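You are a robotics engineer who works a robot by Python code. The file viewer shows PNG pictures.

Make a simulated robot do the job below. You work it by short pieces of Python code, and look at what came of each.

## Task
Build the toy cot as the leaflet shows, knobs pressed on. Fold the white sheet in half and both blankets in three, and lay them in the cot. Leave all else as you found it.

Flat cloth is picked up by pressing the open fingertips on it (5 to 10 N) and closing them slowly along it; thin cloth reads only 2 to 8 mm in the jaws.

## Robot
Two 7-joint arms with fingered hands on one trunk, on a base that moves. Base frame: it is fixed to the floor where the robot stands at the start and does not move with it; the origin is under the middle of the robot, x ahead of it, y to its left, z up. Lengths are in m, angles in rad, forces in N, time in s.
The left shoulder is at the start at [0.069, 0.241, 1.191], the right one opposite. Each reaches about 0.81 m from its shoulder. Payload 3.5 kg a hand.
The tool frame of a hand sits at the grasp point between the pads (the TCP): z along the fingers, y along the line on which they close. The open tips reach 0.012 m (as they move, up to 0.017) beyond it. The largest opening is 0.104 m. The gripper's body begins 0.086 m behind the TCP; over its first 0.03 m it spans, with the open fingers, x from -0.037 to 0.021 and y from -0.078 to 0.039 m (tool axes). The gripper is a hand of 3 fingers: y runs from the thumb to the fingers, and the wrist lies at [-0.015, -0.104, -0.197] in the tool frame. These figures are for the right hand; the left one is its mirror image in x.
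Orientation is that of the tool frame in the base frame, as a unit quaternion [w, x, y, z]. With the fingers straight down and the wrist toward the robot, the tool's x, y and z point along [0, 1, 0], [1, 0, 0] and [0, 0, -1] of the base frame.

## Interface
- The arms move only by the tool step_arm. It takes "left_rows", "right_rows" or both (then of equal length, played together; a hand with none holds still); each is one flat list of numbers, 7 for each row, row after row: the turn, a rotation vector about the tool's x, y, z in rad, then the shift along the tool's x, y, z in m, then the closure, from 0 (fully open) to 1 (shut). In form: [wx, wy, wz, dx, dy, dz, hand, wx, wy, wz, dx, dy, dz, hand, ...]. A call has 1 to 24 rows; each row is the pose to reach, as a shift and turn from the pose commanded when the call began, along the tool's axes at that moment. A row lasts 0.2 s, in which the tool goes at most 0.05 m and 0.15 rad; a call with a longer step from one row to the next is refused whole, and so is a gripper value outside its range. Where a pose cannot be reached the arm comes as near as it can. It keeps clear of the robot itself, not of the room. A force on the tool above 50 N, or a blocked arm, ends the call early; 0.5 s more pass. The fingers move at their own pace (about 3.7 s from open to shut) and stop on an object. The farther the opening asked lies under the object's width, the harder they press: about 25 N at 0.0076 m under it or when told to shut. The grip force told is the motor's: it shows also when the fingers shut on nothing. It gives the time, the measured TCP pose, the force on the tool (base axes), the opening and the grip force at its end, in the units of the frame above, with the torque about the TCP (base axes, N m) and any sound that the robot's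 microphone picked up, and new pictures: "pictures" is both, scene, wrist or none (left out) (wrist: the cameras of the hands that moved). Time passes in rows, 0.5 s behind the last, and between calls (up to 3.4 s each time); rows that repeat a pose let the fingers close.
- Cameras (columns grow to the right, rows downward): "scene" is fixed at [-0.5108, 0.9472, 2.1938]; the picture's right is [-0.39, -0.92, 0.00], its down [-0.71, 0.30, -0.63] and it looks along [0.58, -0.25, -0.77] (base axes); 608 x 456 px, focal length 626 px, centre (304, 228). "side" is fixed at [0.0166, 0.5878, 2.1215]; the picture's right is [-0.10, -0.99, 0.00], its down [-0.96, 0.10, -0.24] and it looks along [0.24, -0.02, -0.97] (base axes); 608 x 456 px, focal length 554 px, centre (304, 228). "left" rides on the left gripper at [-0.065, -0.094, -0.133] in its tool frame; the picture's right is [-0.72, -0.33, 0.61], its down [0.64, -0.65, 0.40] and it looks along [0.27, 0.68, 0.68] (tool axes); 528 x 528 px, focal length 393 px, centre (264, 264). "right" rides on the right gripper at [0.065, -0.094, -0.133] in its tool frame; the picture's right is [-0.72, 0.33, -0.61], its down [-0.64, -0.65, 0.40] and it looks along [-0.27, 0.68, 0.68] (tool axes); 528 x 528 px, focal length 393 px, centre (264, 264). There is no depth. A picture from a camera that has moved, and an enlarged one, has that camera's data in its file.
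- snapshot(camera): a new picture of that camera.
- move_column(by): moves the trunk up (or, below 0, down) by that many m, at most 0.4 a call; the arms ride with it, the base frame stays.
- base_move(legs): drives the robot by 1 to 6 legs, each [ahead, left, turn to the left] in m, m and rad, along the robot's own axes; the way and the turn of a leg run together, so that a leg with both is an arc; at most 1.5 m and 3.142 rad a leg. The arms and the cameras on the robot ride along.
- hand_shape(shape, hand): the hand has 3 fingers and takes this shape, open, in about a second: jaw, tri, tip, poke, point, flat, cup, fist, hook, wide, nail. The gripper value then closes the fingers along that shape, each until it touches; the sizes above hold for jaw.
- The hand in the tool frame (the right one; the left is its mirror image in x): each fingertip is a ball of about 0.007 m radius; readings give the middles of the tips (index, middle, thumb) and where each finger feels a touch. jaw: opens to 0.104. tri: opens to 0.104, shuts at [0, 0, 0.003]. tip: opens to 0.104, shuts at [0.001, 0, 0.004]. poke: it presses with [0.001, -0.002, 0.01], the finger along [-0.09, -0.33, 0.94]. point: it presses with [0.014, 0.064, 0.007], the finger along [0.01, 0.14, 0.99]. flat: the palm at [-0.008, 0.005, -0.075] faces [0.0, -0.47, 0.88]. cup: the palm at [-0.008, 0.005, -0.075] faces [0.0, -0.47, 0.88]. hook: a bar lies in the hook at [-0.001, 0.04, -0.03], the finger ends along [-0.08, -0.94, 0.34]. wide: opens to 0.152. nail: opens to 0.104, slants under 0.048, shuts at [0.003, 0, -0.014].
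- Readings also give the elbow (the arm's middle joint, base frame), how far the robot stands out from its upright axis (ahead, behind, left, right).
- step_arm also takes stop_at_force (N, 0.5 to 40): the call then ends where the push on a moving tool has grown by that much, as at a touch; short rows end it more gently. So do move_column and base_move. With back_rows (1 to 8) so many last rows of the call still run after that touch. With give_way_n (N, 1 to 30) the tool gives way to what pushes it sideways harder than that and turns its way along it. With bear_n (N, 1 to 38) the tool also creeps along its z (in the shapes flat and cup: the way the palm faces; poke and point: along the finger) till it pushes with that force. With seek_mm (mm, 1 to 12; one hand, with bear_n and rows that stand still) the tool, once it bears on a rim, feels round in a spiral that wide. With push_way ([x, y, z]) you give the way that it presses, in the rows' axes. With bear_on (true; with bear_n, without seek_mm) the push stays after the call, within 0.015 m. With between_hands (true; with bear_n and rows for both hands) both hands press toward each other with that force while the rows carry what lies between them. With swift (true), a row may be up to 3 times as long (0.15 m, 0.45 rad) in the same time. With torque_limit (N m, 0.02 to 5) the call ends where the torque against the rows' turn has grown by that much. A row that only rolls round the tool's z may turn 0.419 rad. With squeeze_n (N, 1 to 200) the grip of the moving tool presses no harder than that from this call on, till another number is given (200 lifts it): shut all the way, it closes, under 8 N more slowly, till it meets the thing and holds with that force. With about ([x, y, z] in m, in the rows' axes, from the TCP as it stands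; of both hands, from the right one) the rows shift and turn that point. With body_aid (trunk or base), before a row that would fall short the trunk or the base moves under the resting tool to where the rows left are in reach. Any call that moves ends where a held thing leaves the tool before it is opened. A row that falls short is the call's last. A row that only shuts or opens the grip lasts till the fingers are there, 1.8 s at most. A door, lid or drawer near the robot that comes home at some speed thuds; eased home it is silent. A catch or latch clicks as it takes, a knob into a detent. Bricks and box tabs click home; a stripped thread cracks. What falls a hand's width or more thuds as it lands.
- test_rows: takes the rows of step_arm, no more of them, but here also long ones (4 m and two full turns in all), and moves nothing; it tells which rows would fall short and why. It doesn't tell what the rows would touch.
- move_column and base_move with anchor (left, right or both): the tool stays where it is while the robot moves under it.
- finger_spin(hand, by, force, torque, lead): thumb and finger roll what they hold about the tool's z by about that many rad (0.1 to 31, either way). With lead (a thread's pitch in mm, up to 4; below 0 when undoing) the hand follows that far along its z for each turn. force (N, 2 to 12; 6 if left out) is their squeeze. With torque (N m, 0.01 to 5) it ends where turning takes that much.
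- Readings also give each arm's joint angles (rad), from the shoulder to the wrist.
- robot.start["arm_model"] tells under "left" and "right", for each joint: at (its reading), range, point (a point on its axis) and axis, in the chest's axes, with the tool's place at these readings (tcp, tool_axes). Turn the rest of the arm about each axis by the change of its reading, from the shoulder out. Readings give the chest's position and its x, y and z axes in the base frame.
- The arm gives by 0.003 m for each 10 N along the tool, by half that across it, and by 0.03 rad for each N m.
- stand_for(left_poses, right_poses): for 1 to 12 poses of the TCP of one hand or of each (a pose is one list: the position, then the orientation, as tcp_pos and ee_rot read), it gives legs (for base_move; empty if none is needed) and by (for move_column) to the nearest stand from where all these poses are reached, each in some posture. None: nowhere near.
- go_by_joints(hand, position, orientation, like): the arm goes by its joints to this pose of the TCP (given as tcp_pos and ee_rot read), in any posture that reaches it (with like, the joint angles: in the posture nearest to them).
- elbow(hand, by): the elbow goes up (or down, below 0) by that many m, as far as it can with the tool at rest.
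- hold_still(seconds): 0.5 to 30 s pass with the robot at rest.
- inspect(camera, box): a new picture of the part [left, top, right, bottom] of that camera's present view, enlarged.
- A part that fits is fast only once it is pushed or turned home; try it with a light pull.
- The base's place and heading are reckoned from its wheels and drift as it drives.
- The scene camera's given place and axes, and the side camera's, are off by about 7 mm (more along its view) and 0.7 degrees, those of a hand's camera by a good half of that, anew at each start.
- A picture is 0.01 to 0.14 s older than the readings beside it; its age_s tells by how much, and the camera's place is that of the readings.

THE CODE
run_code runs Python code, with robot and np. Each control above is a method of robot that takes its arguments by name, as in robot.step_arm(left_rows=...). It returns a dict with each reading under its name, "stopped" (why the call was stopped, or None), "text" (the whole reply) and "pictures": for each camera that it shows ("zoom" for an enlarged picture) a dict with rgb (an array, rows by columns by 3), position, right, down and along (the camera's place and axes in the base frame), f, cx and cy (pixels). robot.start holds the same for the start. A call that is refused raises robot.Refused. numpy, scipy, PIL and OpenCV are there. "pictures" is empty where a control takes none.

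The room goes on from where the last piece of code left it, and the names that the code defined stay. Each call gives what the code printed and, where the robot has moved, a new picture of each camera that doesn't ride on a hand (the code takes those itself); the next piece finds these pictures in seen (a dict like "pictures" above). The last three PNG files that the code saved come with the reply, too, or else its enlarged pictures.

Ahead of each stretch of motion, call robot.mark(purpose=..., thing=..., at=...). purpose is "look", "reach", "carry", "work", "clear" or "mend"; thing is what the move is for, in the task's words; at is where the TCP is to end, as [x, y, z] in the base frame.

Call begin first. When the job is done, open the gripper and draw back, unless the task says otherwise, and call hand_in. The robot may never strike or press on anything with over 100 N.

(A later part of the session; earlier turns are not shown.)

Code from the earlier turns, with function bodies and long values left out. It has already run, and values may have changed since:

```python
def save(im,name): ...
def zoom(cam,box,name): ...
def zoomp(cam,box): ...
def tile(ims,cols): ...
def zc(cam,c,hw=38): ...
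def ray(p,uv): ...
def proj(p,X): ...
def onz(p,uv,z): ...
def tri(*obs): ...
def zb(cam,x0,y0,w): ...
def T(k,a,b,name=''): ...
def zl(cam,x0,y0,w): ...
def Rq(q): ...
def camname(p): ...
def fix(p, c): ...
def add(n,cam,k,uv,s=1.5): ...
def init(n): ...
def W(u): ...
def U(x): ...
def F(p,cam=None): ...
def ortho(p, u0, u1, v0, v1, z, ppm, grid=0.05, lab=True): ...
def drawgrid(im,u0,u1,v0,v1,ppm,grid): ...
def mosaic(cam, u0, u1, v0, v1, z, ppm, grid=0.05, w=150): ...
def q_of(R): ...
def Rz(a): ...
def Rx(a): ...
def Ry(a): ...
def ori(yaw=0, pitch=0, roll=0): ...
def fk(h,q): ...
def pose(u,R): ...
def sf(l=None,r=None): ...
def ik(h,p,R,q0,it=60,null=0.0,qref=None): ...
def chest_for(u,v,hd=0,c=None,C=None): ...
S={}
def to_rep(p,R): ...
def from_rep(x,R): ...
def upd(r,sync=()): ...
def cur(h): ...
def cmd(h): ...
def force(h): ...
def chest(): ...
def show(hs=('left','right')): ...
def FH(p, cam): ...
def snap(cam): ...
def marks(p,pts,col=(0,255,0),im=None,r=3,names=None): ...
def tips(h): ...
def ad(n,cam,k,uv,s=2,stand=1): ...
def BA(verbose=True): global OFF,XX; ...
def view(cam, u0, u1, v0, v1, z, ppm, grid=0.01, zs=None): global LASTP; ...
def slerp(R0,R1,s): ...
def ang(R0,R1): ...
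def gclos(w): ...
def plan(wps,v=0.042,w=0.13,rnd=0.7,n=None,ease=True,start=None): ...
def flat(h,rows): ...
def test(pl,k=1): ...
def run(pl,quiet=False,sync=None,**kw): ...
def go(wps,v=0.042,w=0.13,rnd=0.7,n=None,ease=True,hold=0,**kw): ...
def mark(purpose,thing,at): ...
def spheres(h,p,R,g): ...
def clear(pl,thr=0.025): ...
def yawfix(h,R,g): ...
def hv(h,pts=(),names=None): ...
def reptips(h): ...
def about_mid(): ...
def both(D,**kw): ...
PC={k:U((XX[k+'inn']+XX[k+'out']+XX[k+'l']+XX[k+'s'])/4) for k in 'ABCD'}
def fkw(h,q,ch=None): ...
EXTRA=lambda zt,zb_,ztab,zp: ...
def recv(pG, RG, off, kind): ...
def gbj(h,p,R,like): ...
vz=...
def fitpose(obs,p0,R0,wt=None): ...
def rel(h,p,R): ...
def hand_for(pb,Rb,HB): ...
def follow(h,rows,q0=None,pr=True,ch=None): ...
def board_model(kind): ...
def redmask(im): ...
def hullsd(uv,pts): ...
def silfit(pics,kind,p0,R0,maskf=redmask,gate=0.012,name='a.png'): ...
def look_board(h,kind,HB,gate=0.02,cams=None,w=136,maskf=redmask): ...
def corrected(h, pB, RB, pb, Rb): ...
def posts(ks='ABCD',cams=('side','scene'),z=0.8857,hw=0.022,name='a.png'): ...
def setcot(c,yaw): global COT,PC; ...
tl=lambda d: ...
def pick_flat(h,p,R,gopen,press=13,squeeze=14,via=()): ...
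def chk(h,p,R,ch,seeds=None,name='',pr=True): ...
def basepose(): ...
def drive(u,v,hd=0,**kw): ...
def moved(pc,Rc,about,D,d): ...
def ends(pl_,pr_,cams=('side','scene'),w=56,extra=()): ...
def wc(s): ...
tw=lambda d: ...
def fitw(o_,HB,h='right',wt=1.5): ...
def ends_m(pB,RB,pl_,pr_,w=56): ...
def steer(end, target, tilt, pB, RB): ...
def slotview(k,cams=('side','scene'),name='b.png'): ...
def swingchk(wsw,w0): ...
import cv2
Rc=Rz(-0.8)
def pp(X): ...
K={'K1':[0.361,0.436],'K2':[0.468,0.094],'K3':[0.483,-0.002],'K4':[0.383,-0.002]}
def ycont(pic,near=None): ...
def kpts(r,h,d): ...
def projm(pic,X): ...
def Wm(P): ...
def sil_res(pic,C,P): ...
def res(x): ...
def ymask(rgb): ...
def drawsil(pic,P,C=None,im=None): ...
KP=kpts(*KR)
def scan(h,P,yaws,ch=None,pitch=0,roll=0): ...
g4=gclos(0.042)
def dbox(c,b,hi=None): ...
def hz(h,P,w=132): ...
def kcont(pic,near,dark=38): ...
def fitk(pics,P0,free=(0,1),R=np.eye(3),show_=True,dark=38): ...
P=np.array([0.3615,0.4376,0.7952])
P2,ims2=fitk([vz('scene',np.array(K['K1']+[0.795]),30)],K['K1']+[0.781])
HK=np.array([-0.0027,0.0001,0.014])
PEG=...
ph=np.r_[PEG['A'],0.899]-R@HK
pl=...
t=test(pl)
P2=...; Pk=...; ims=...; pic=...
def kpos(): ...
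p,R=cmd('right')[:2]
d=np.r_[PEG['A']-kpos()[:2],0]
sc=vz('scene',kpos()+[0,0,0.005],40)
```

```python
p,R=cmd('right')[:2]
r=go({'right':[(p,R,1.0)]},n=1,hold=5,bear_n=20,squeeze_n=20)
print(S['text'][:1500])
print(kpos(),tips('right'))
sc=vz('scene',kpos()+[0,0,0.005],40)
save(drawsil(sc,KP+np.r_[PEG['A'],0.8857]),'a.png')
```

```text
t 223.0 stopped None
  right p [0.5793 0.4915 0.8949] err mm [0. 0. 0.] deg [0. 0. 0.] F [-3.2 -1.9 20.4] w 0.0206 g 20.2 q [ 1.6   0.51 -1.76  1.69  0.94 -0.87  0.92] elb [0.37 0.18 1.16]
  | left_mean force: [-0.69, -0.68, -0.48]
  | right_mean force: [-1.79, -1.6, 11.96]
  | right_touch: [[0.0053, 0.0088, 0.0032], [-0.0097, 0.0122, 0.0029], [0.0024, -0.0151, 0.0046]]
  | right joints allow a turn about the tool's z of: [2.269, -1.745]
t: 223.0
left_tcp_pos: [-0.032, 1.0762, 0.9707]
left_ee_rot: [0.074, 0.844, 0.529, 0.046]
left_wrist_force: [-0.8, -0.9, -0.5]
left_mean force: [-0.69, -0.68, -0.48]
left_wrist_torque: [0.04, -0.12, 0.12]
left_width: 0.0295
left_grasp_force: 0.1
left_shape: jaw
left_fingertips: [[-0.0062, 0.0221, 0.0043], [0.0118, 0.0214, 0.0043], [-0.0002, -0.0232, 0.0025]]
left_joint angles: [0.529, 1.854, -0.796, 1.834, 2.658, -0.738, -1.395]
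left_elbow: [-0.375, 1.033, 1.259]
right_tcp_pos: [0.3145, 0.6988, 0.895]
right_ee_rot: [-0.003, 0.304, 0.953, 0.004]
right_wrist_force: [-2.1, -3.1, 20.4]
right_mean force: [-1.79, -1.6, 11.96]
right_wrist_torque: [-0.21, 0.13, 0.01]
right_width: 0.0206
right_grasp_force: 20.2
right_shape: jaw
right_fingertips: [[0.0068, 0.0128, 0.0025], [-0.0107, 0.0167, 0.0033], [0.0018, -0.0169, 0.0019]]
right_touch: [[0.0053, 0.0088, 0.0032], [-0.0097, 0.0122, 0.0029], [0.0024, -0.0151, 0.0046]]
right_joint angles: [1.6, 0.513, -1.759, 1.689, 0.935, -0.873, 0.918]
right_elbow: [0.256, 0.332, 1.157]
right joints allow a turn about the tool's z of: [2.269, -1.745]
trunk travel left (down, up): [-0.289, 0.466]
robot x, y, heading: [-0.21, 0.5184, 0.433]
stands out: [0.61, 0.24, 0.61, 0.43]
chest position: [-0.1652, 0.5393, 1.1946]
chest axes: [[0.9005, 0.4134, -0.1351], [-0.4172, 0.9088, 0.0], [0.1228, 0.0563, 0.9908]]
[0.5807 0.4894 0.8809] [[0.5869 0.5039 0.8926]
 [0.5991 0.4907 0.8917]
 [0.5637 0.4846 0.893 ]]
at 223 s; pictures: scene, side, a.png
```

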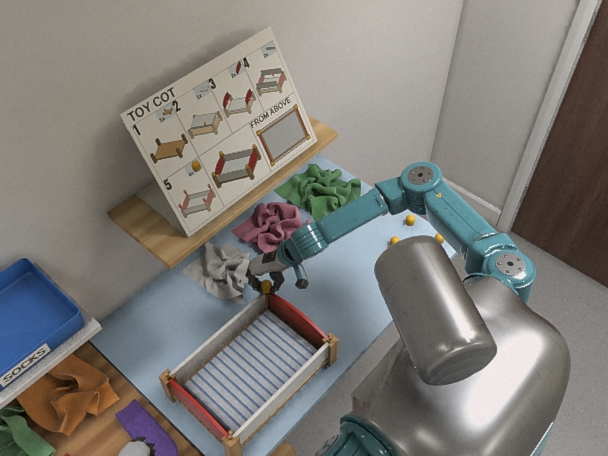

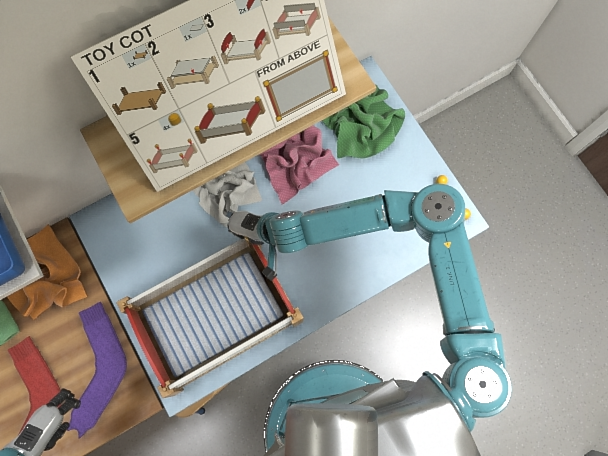

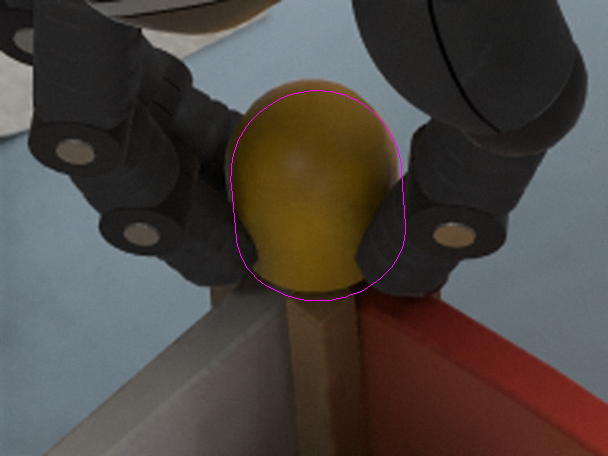

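```python
sc=vz('scene',np.r_[PEG['A'],0.89],24)
im=drawsil(sc,KP+np.r_[PEG['A'],0.8857],None,np.clip(sc['rgb']*1.6,0,255).astype(np.uint8))
for d in [(-0.014,0.014),(0.014,0.014),(-0.014,-0.014),(-0.014,0.0054),(-0.0054,0.014)]:
    c=proj(sc,W(np.r_[PEG['A'],0.8857]+Rc@np.r_[d,0]));cv2.circle(im,(int(c[0]),int(c[1])),3,(0,255,0),1)
save(im,'b.png')
hc=hz('right',np.r_[PEG['A'],0.89],132)
save(drawsil(hc,KP+np.r_[PEG['A'],0.8857],None,np.clip(hc['rgb']*1.6,0,255).astype(np.uint8)),'c.png')
posts('BCD')
```

```text
at 223 s; pictures: b.png, c.png, a.png
```

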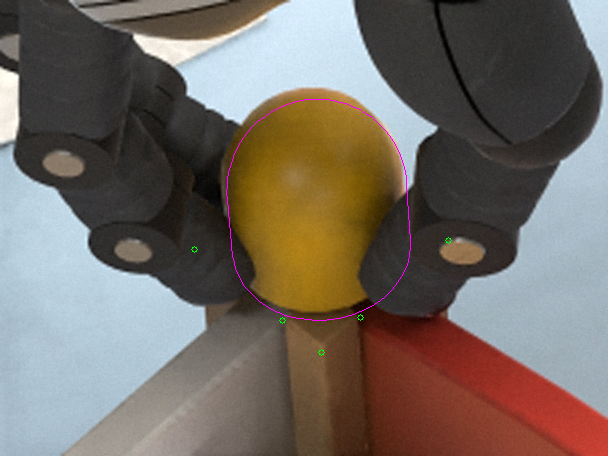

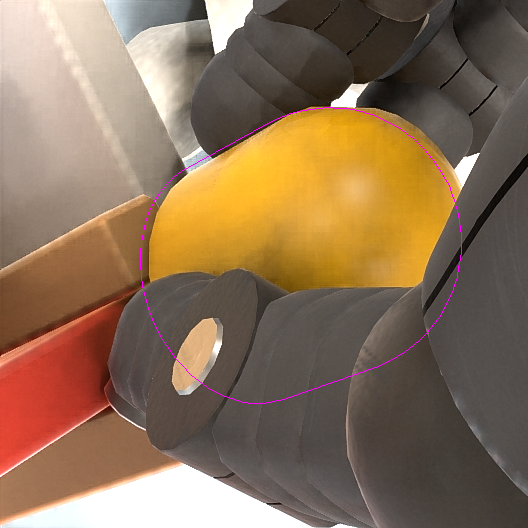

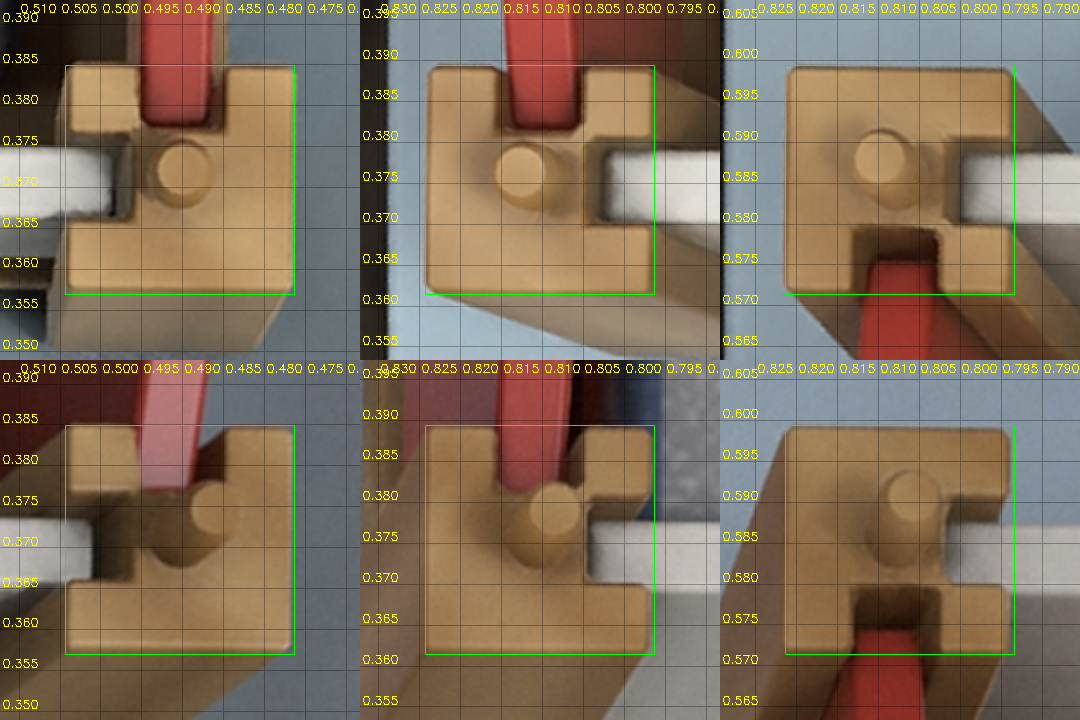

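```python
p,R=cmd('right')[:2]
r=go({'right':[(p+[0,-0.0008,0.007],R,1.0)]},n=3,ease=False,hold=1)
print(kpos(),tips('right'))
def kview(k,h='right',name='b.png'):
    sc=vz('scene',np.r_[PEG[k],0.89],24)
    im=drawsil(sc,KP+np.r_[PEG[k],0.8857],None,np.clip(sc['rgb']*1.6,0,255).astype(np.uint8))
    hc=hz(h,np.r_[PEG[k],0.89],132)
    im2=drawsil(hc,KP+np.r_[PEG[k],0.8857],None,np.clip(hc['rgb']*1.6,0,255).astype(np.uint8))
    save(np.hstack([im,cv2.resize(im2,(456,456))]),name)
kview('A')
```

```text
t 223.9 stopped None
  right p [0.5794 0.4913 0.8951] err mm [0. 0. 0.] deg [0. 0. 0.] F [-2.8  1.6  7.5] w 0.0202 g 19.9 q [ 1.6   0.52 -1.76  1.69  0.94 -0.88  0.92] elb [0.37 0.18 1.16]
  | right_touch: [[0.0046, 0.0088, 0.0029], [-0.0103, 0.0117, 0.0029], [0.001, -0.0124, 0.0026]]
  | right joints allow a turn about the tool's z of: [2.269, -1.745]
[0.5808 0.4891 0.8811] [[0.587  0.5036 0.8927]
 [0.5992 0.4904 0.8918]
 [0.5638 0.4843 0.8932]]
at 224 s; pictures: scene, side, b.png
```

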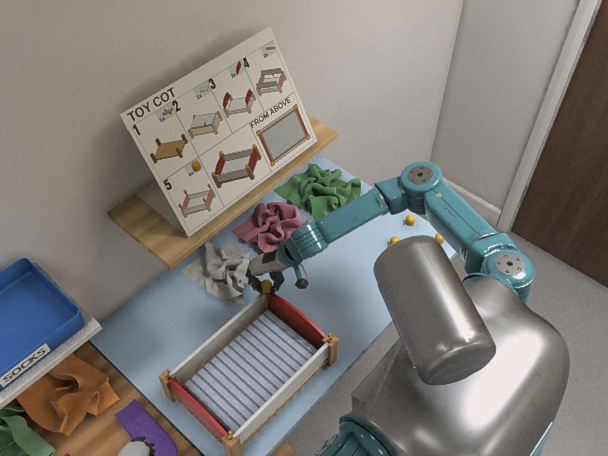

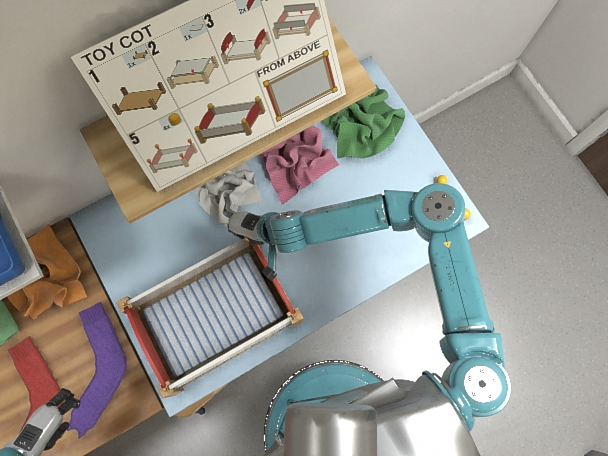

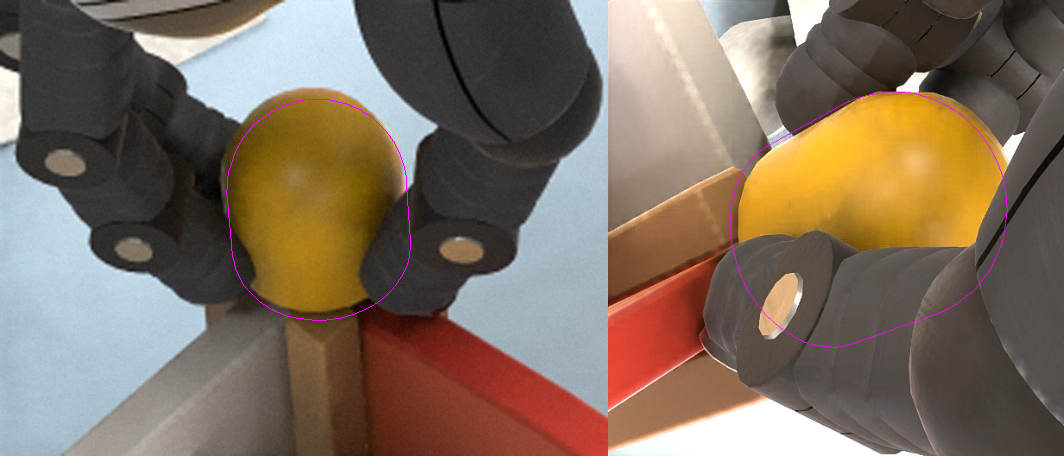

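```python
p,R=cmd('right')[:2]
r=go({'right':[(p+[-0.0006,0,0.0075],R,1.0)]},n=3,ease=False,hold=2)
print(kpos(),tips('right'))
kview('A')
```

```text
t 225.0 stopped None
  right p [0.5784 0.4901 0.8981] err mm [-0.4 -1.2 -4.5] deg [-0.2  0.1 -0.1] F [-0.1  2.6 -1.2] w 0.0194 g 19.9 q [ 1.61  0.52 -1.75  1.7   0.94 -0.89  0.92] elb [0.37 0.18 1.16]
  | left_mean force: [-0.78, -0.73, -0.52]
  | right_mean force: [-1.14, 2.73, -1.17]
  | right_touch: [[0.0051, 0.0099, 0.0035], [-0.0104, 0.0122, 0.0027], [0.0004, -0.0118, 0.0018]]
  | right joints allow a turn about the tool's z of: [2.269, -1.745]
[0.5798 0.4878 0.8841] [[0.586  0.5024 0.8957]
 [0.598  0.4879 0.8942]
 [0.5637 0.4836 0.8955]]
at 225 s; pictures: scene, side, b.png
```

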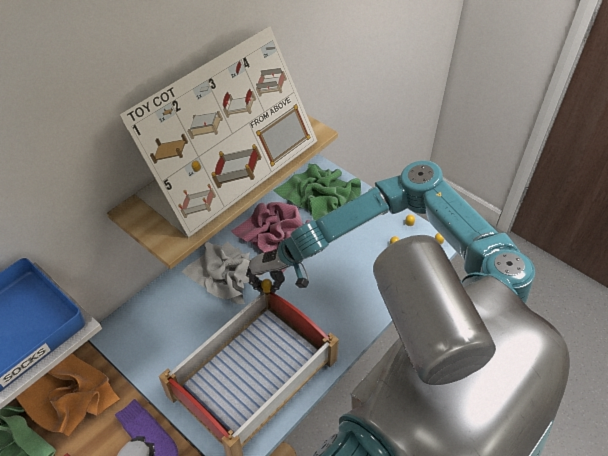

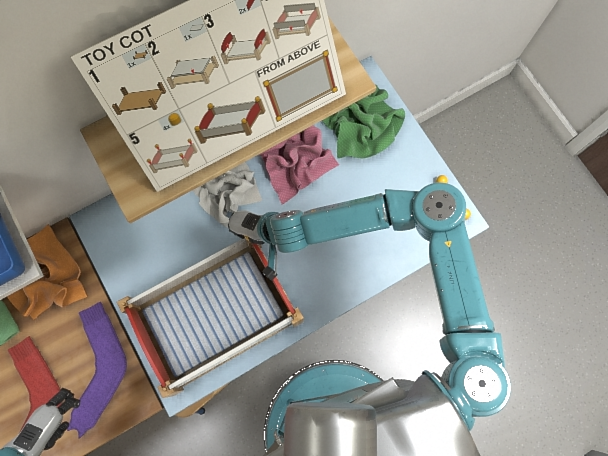

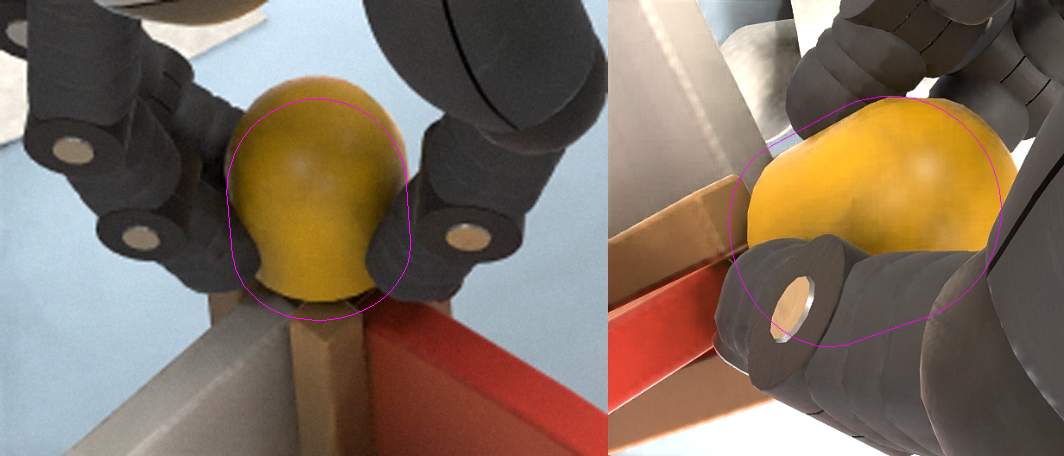

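```python
p,R=cmd('right')[:2]
p1=p+[0.0006,0.0005,-0.003]
r=go({'right':[(p1,R,1.0)]},n=1)
r=go({'right':[(p1,R,gclos(0.036))]},n=1)
print(tips('right'))
kview('A')
```

```text
t 225.6 stopped None
  right p [0.5785 0.4901 0.8966] err mm [-0.9 -1.7 -3. ] deg [-0.2  0.1 -0.1] F [-2.4  2.4  1.1] w 0.0196 g 20.5 q [ 1.6   0.52 -1.75  1.7   0.94 -0.88  0.92] elb [0.37 0.18 1.16]
  | right_touch: [[0.0055, 0.0101, 0.0027], [-0.0102, 0.012, 0.0024], [0.0001, -0.0127, 0.0017]]
  | right joints allow a turn about the tool's z of: [2.269, -1.745]
t 227.2 stopped None
  right p [0.5792 0.4899 0.8955] err mm [-0.2 -1.8 -4.1] deg [-0.2  0.1 -0.1] F [-0.4  0.3  0.1] w 0.0362 g 0.0 q [ 1.6   0.52 -1.75  1.7   0.94 -0.88  0.92] elb [0.37 0.18 1.16]
  | left_mean force: [-0.74, -0.76, -0.51]
  | right_mean force: [-1.41, 0.56, 0.36]
  | right joints allow a turn about the tool's z of: [2.269, -1.745]
[[0.5982 0.5074 0.8914]
 [0.6065 0.493  0.8913]
 [0.5563 0.4774 0.8924]]
at 227 s; pictures: scene, side, b.png
```

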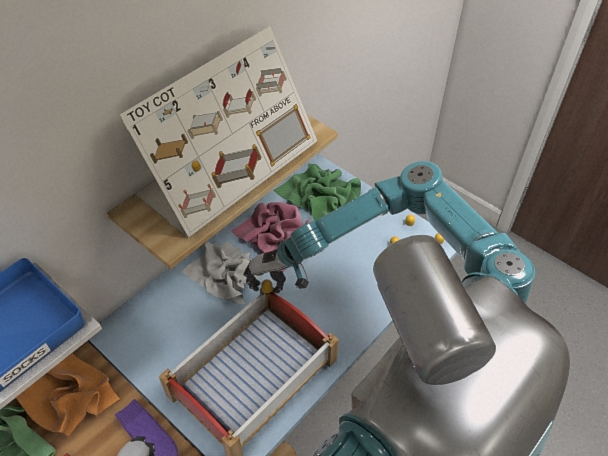

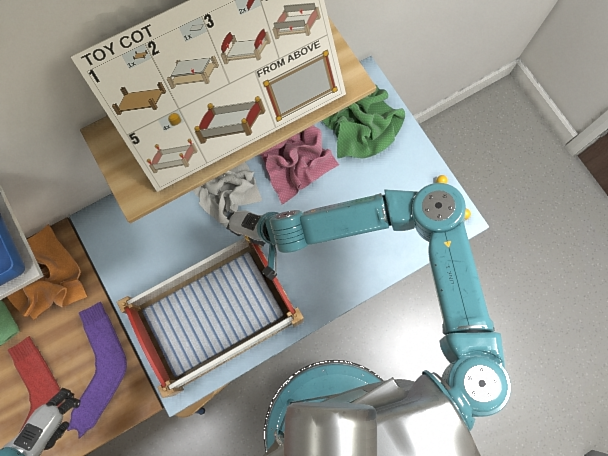

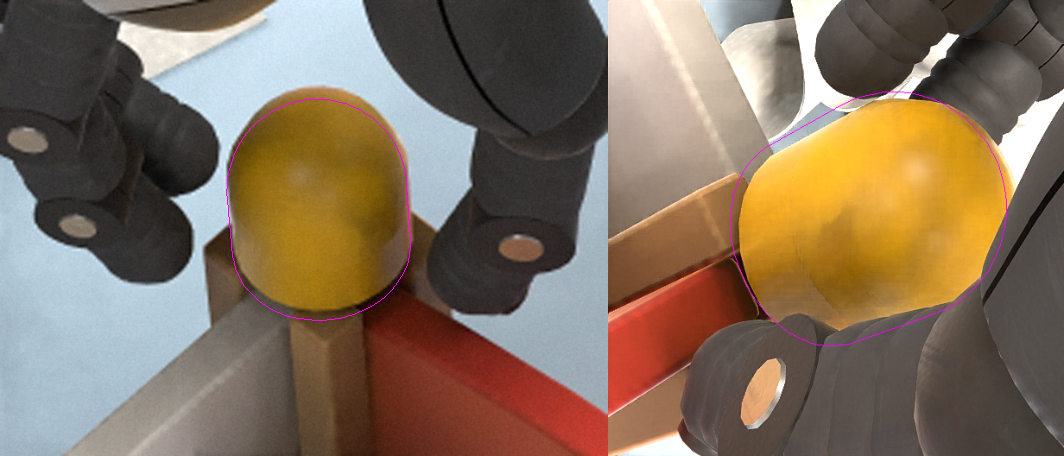

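```python
upd(S,('right',))
p,R=cmd('right')[:2]
R=ori(30)
HT=np.array([-0.0022,0.0015,0.0])
top=np.r_[PEG['A'],0.929]-R@HT
mark('work','yellow knob',top-[0,0,0.006])
go({'right':[(top+[0,0,-0.008],R,gclos(0.034)),(top,R,1.0)]},n=3,squeeze_n=25)
go({'right':[(top,R,1.0)]},n=1)
print(tips('right'))
```

```text
t 228.2 stopped None
  right p [0.5789 0.4883 0.929 ] err mm [ 0.2 -0.6  0. ] deg [-0.2 -0.2  0.1] F [-0.5  0.  -0.3] w 0.0158 g 0.0 q [ 1.66  0.53 -1.72  1.74  1.   -0.94  0.89] elb [0.37 0.18 1.17]
  | right joints allow a turn about the tool's z of: [2.443, -1.745]
t 229.0 stopped None
  right p [0.579  0.4885 0.9289] err mm [ 0.3 -0.4 -0.1] deg [-0.2 -0.2  0.1] F [-0.6  0.4  0. ] w 0.0 g 18.5 q [ 1.66  0.53 -1.72  1.74  1.   -0.94  0.89] elb [0.37 0.18 1.17]
  | left_mean force: [-0.71, -0.81, -0.57]
  | right_mean force: [-0.58, -0.03, -0.39]
  | right joints allow a turn about the tool's z of: [2.443, -1.745]
[[0.5801 0.4959 0.9238]
 [0.5869 0.4802 0.9246]
 [0.5746 0.4859 0.9255]]
at 229 s; pictures: scene, side
```

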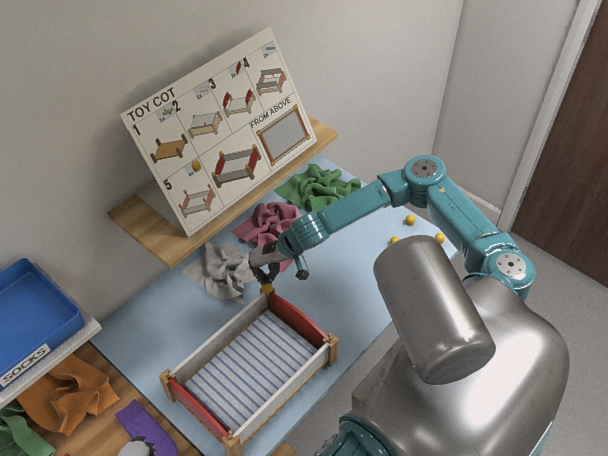

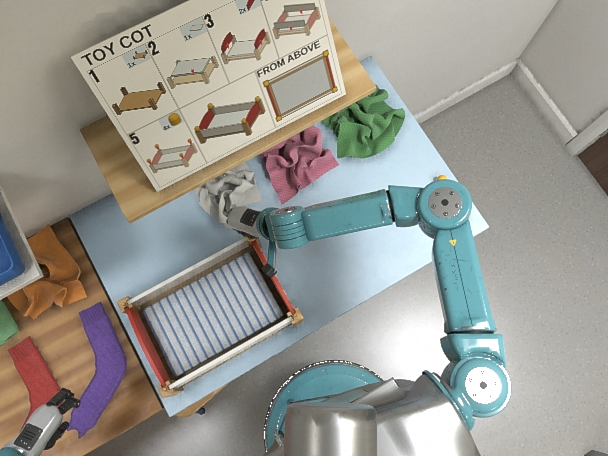

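```python
r=go({'right':[(top,R,1.0)]},n=1,hold=7,bear_n=32)
print([l for l in S['text'].split('\n') if 'sound' in l or 'click' in l or 'heard' in l])
print(tips('right'))
kview('A')
```

```text
t 230.8 stopped None
  right p [0.5792 0.49   0.9235] err mm [0. 0. 0.] deg [0. 0. 0.] F [-6.4 -5.  31.7] w 0.0 g 5.5 q [ 1.64  0.53 -1.72  1.72  0.97 -0.93  0.9 ] elb [0.37 0.18 1.17]
  | left_mean force: [-0.82, -0.57, -0.52]
  | right_mean force: [-2.27, -4.23, 21.28]
  | right_touch: [-, [-0.0062, -0.0012, 0.0055], [-0.0029, -0.0056, 0.0093]]
  | right joints allow a turn about the tool's z of: [2.269, -1.745]
  | heard: snap
['heard: snap']
[[0.5788 0.4974 0.9192]
 [0.5853 0.4809 0.9214]
 [0.5766 0.4872 0.9208]]
at 231 s; pictures: scene, side, b.png
```

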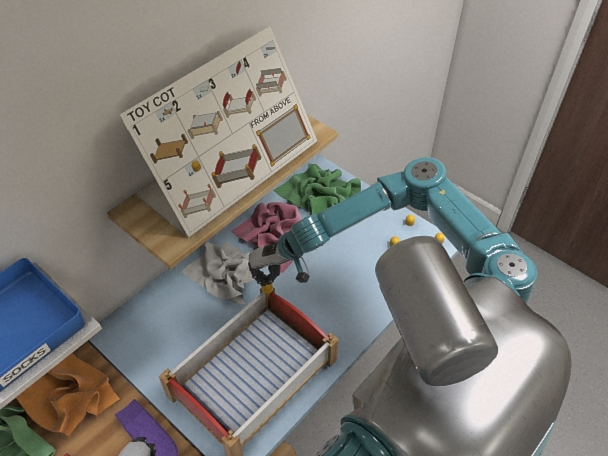

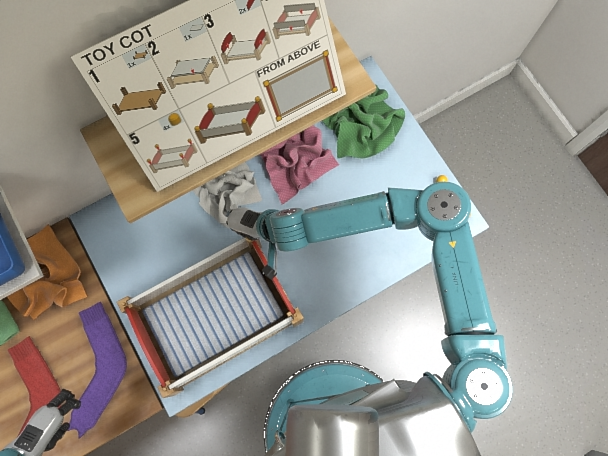

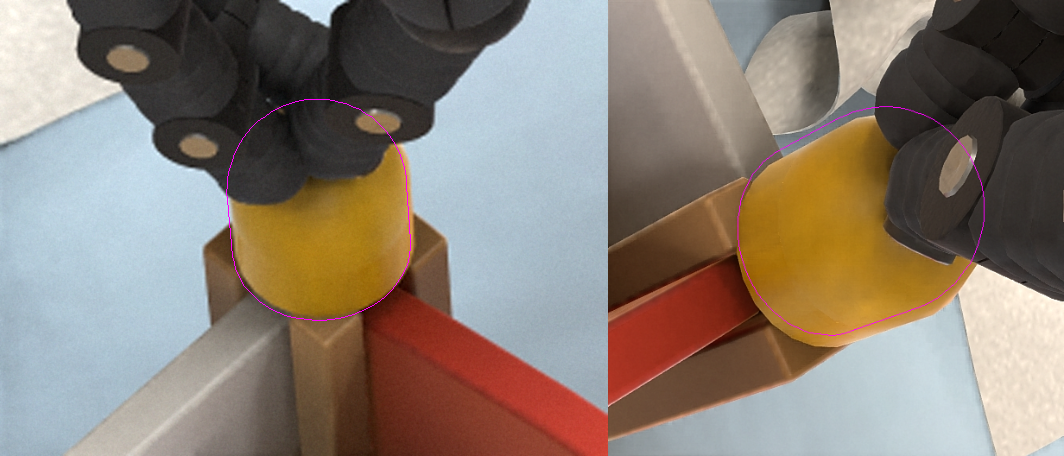

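```python
def tcp_for(P,R): return np.array(P,float)-R@HK
p,R=cmd('right')[:2]
R=ori(30)
hov=tcp_for(K['K2']+[0.781],R)+[0,0,0.045]
pl=plan({'right':[(p+[0,0,0.03],R,1.0),(np.array([0.56,0.40,0.96]),R,g4),(hov+[0.01,0.04,0.04],R,g4),(hov,R,g4)]},v=0.042)
t=test(pl);follow('right',pl['right'])
if t.startswith('every'):
    mark('reach','yellow knob',hov-[0,0,0.045])
    run(pl)
    upd(S,('right',))
    pic=hz('right',K['K2']+[0.795])
    P,ims=fitk([pic],K['K2']+[0.781])
    save(ims[0],'b.png')
    posts('ABCD')
```

```text
test: every row is in reach
right fingertips at the last pose, as now bent (base frame): [[0.375, 0.294, 0.821], [0.387, 0.281, 0.823], [0.376, 0.283, 0.823]]
right q..,err,elbow
[[ 1.62  0.55 -1.67  1.74  0.99 -0.97  0.86  0.    0.37  0.17  1.17]
 [ 1.59  0.86 -1.55  1.92  1.09 -0.99  0.67  0.    0.31  0.1   1.17]
 [ 1.43  1.2  -1.49  2.    1.18 -0.84  0.38  0.    0.23  0.03  1.16]
 [ 1.26  1.46 -1.45  1.89  1.49 -0.64 -0.11  0.    0.15  0.01  1.17]
 [ 1.08  1.51 -1.43  1.68  1.87 -0.51 -0.61  0.    0.14  0.    1.17]]
t 233.8 stopped None
  right p [0.4663 0.0905 0.825 ] err mm [0. 0. 0.] deg [0. 0. 0.] F [-0.4  0.3  0.4] w 0.0398 g 0.0 q [ 1.38  1.49 -1.78  1.66  1.93 -0.46 -0.66] elb [0.15 0.01 1.17]
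  | right joints allow a turn about the tool's z of: [0.0, -2.618]
knob [0.4695 0.0894 0.781 ] med res 0.15 n 205
at 234 s; pictures: scene, side, b.png, a.png
```

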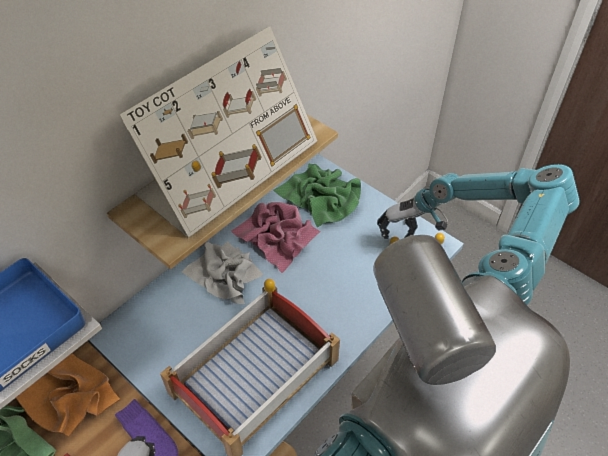

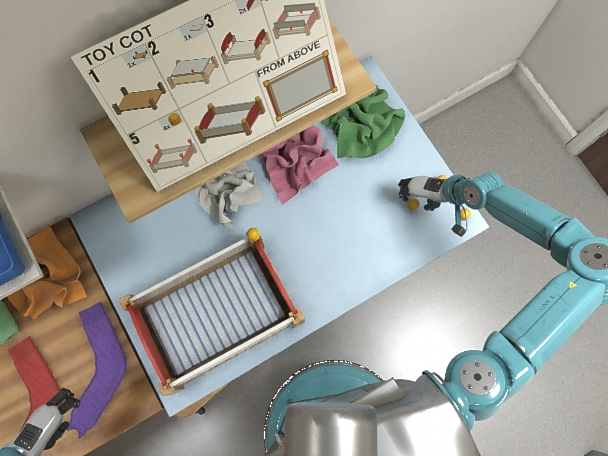

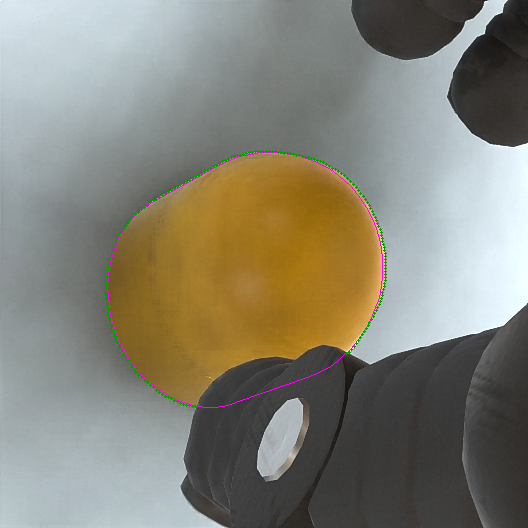

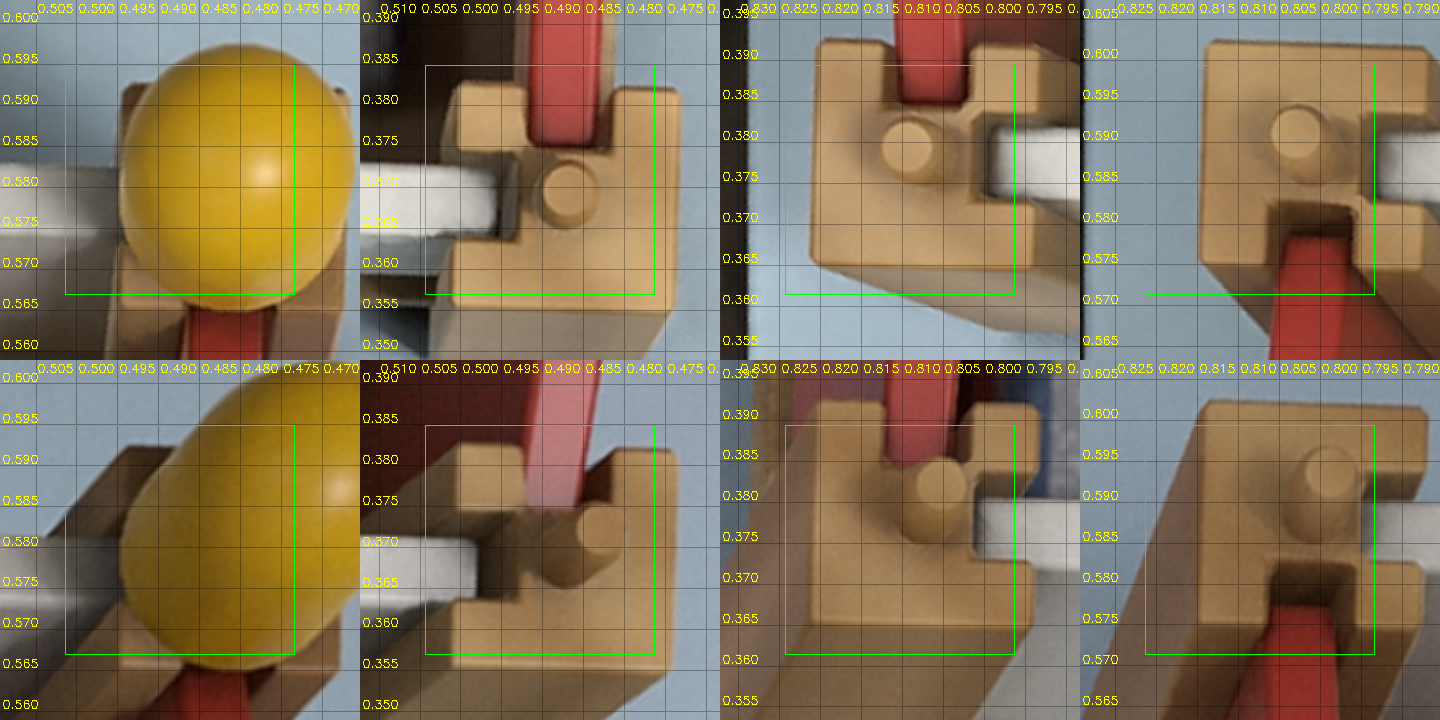

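```python
setcot([0.4785,0.6440],-1.75)
print(PC)
K['K2']=[0.4697,0.0895]
R=ori(30);P=tcp_for(K['K2']+[0.781],R)
pl=plan({'right':[(P+[0,0,0.015],R,g4),(P,R,gclos(0.038))]},n=3)
t=test(pl)
if t.startswith('every'):
    run(pl)
    go({'right':[(P,R,1.0)]},n=1,squeeze_n=14)
    print(tips('right'))
    pic=hz('right',K['K2']+[0.795])
    Pk,ims=fitk([pic],K['K2']+[0.781])
    p,R=cur('right')[:2];print(R.T@(Pk-p))
    save(ims[0],'b.png')
posts('BCD')
```

```text
{'A': array([0.5786, 0.4809, 0.8857]), 'B': array([0.3687, 0.4873, 0.8857]), 'C': array([0.3784, 0.8071, 0.8857]), 'D': array([0.5883, 0.8007, 0.8857])}
test: every row is in reach
right fingertips at the last pose, as now bent (base frame): [[0.39, 0.315, 0.791], [0.404, 0.305, 0.791], [0.362, 0.265, 0.792]]
t 234.8 stopped None
  right p [0.4684 0.0919 0.7947] err mm [ 0.1  0.1 -0.3] deg [-0.2  0.2 -0.1] F [-0.4 -0.1  0. ] w 0.0374 g 0.1 q [ 1.39  1.43 -1.91  1.6   2.05 -0.36 -0.78] elb [0.16 0.01 1.16]
  | right joints allow a turn about the tool's z of: [0.0, -2.443]
t 236.4 stopped None
  right p [0.4681 0.0914 0.795 ] err mm [-0.1 -0.4  0. ] deg [-0.2  0.1 -0.1] F [-0.4  0.4  0.4] w 0.019 g 9.6 q [ 1.39  1.43 -1.91  1.6   2.05 -0.36 -0.78] elb [0.16 0.01 1.16]
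  | left_mean force: [-0.43, -0.39, -0.6]
  | right_mean force: [-0.38, 0.0, 0.56]
  | right_touch: [[0.0039, 0.011, 0.0027], [-0.0099, 0.0127, 0.0022], [-0.0012, -0.0128, 0.0037]]
  | right joints allow a turn about the tool's z of: [0.0, -2.443]
[[0.4786 0.1047 0.7912]
 [0.4889 0.0918 0.7909]
 [0.453  0.0828 0.7924]]
knob [0.4713 0.0886 0.781 ] med res 0.17 n 90
[-0.004   0.0015  0.0141]
at 236 s; pictures: scene, side, b.png, a.png
```

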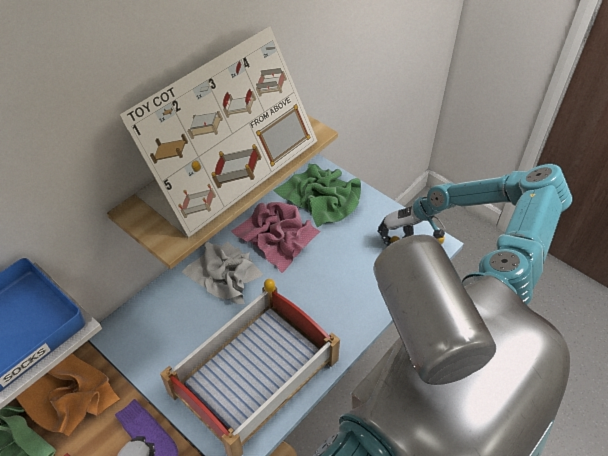

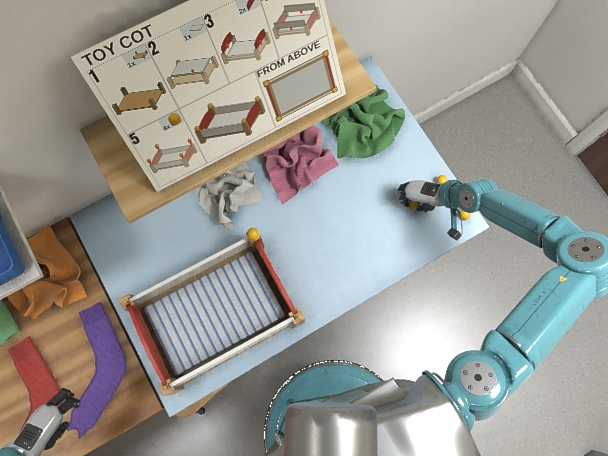

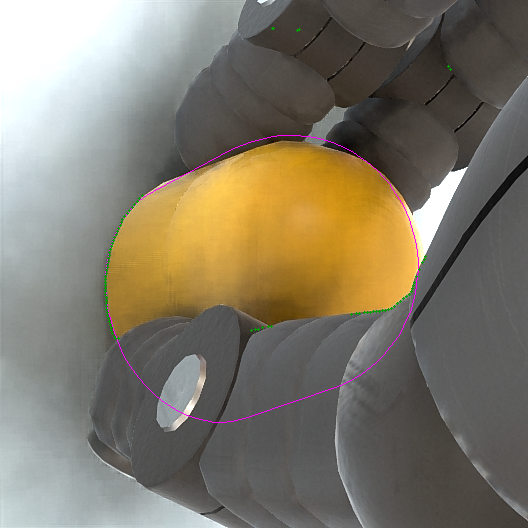

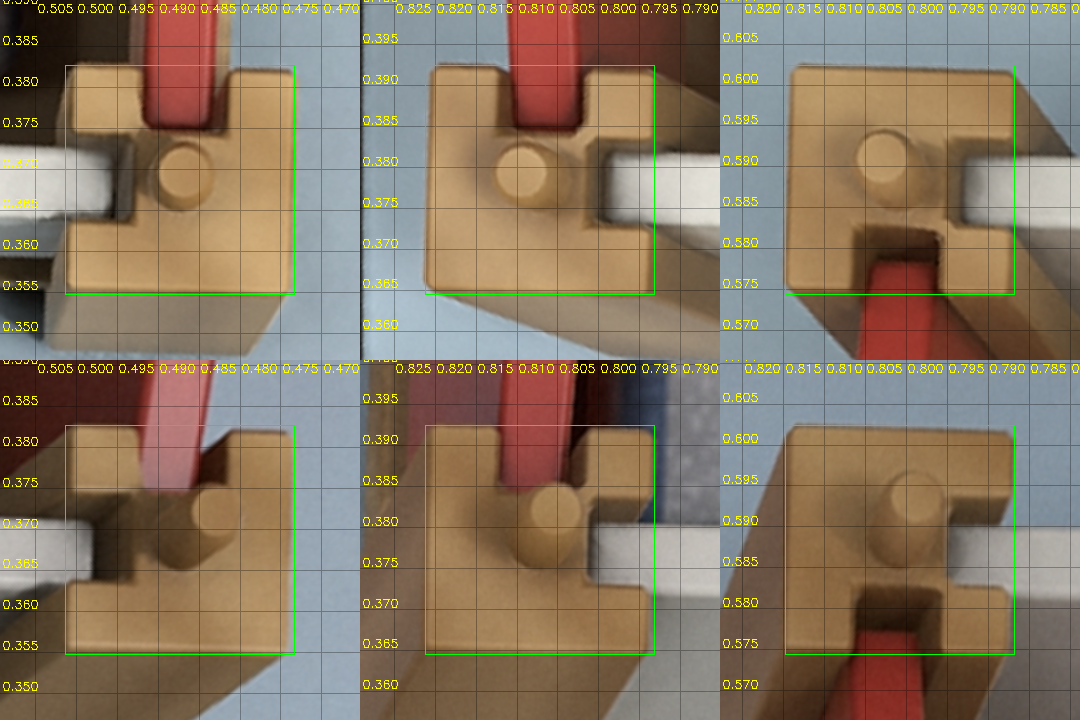

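```python
for k in 'ABCD': PEG[k]=PC[k][:2].copy()
HK2=np.array([-0.0033,0.0008,0.014]);HK=HK2
R=ori(80)
ph=np.r_[PEG['B'],0.899]-R@HK
pl=plan({'right':[(np.array([0.468,0.105,0.83]),ori(28),1.0),(np.array([0.45,0.28,0.885]),ori(45),1.0),(ph+[0.008,-0.03,0.016],ori(76),1.0),(ph,R,1.0)]},v=0.04)
t=test(pl);clear(pl,0.012);follow('right',pl['right'])
pl2=plan({'right':[(np.array([0.468,0.105,0.83]),ori(28),1.0),(np.array([0.45,0.28,0.885]),ori(45),1.0),(ph+[0.008,-0.03,0.016],ori(76),1.0),(ph,R,1.0),(ph+[0,0,0.05],R,1.0)]},v=0.04)
t2=test(pl2)
```

```text
test: every row is in reach
right fingertips at the last pose, as now bent (base frame): [[0.112, 0.619, 0.909], [0.127, 0.626, 0.908], [0.126, 0.589, 0.91]]
rows 13 close: {('right', 'B'): (0.007, 'tip', 12), ('right', 'redR'): (0.0056, 'tip', 12)}
right q..,err,elbow
[[ 1.34  1.45 -1.81  1.64  1.94 -0.38 -0.67  0.    0.16  0.01  1.16]
 [ 1.3   1.47 -1.62  1.97  1.44 -0.53 -0.15  0.    0.15  0.01  1.17]
 [ 1.27  1.33 -1.47  2.2   1.25 -0.72  0.06  0.    0.19  0.02  1.15]
 [ 1.27  1.08 -1.4   2.34  1.23 -0.91  0.08  0.    0.25  0.05  1.13]
 [ 1.25  0.81 -1.41  2.31  1.17 -1.01  0.09  0.    0.31  0.11  1.1 ]]
test: every row is in reach
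right fingertips at the last pose, as now bent (base frame): [[0.112, 0.619, 0.959], [0.127, 0.626, 0.958], [0.126, 0.589, 0.96]]
at 236 s; pictures: scene, side
```

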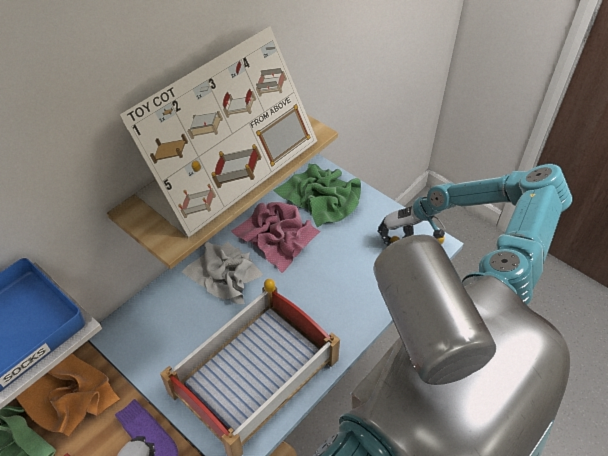

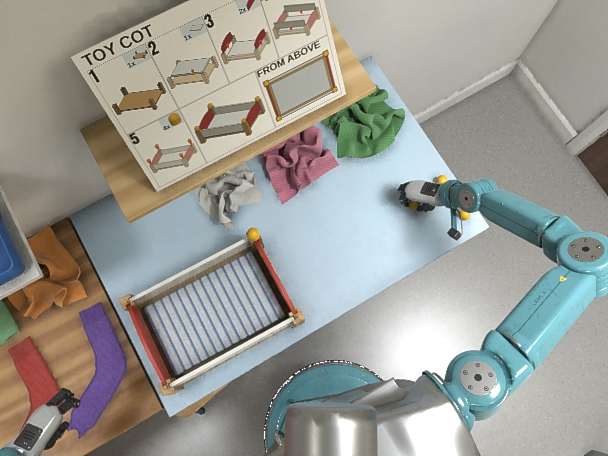

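```python
def ymask(rgb):
    f=cv2.GaussianBlur(rgb.astype(np.float32),(0,0),1.0)
    y=(np.minimum(f[...,0],f[...,1]*1.25)-f[...,2])/(f.sum(2)/3+10)
    m=((y>YT[0])&(f[...,1]>0.62*f[...,0])).astype(np.uint8)
    return cv2.morphologyEx(m,cv2.MORPH_OPEN,np.ones((3,3),np.uint8))
YT=[0.18]
def khover(h='right'):
    Pk=kpos()
    sc=vz('scene',Pk+[0,0,0.005],24);hc=hz(h,Pk+[0,0,0.008],132)
    im=drawsil(sc,KP+Pk,None,np.clip(sc['rgb']*1.6,0,255).astype(np.uint8))
    im2=drawsil(hc,KP+Pk,None,np.clip(hc['rgb']*1.6,0,255).astype(np.uint8))
    print('kpos',Pk)
    save(np.hstack([im,cv2.resize(im2,(456,456))]),'b.png')
mark('carry','yellow knob',ph-[0,0,0.013])
run(pl)
khover()
```

```text
t 239.5 stopped None
  right p [0.3652 0.4871 0.9122] err mm [-0.1  0.1 -0.8] deg [-0.1 -0.1 -0.1] F [-0.1 -0.   0.2] w 0.0186 g 9.8 q [ 1.63  0.79 -1.81  2.32  1.18 -0.76  0.23] elb [0.33 0.11 1.17]
  | right_touch: [[0.0038, 0.0103, 0.0027], [-0.0107, 0.0131, 0.0047], [-0.0026, -0.0129, 0.0044]]
  | right joints allow a turn about the tool's z of: [0.698, -3.491]
kpos [0.3686 0.4873 0.8982]
at 240 s; pictures: scene, side, b.png
```

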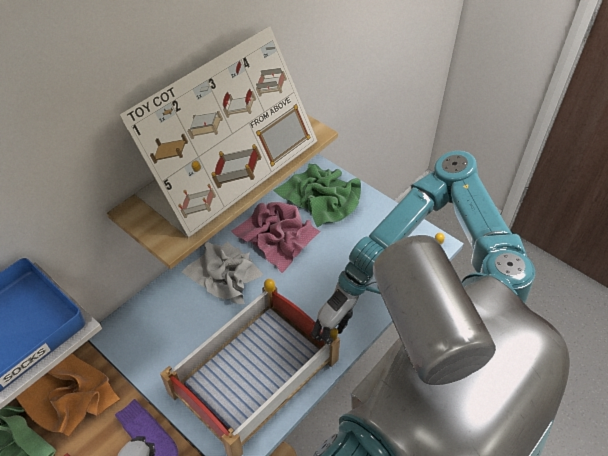

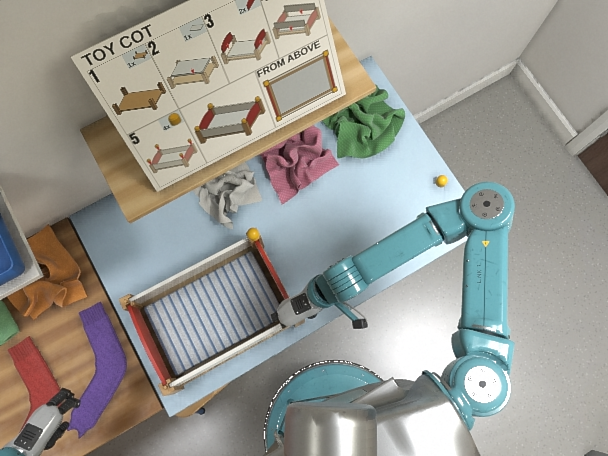

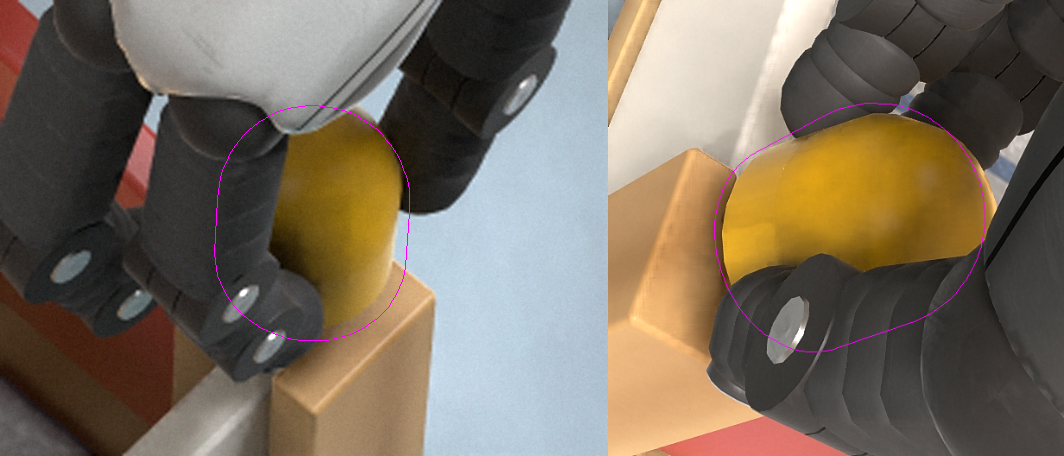

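```python
Pk=kpos()
sc=vz('scene',Pk+[0,0,0.012],18);hc=hz('right',Pk+[0,0,0.012],100)
g_=lambda a:(255*(a/255.)**0.6).astype(np.uint8)
save(g_(sc['rgb']),'a.png');save(g_(hc['rgb']),'b.png')
```

```text
at 240 s; pictures: a.png, b.png
```

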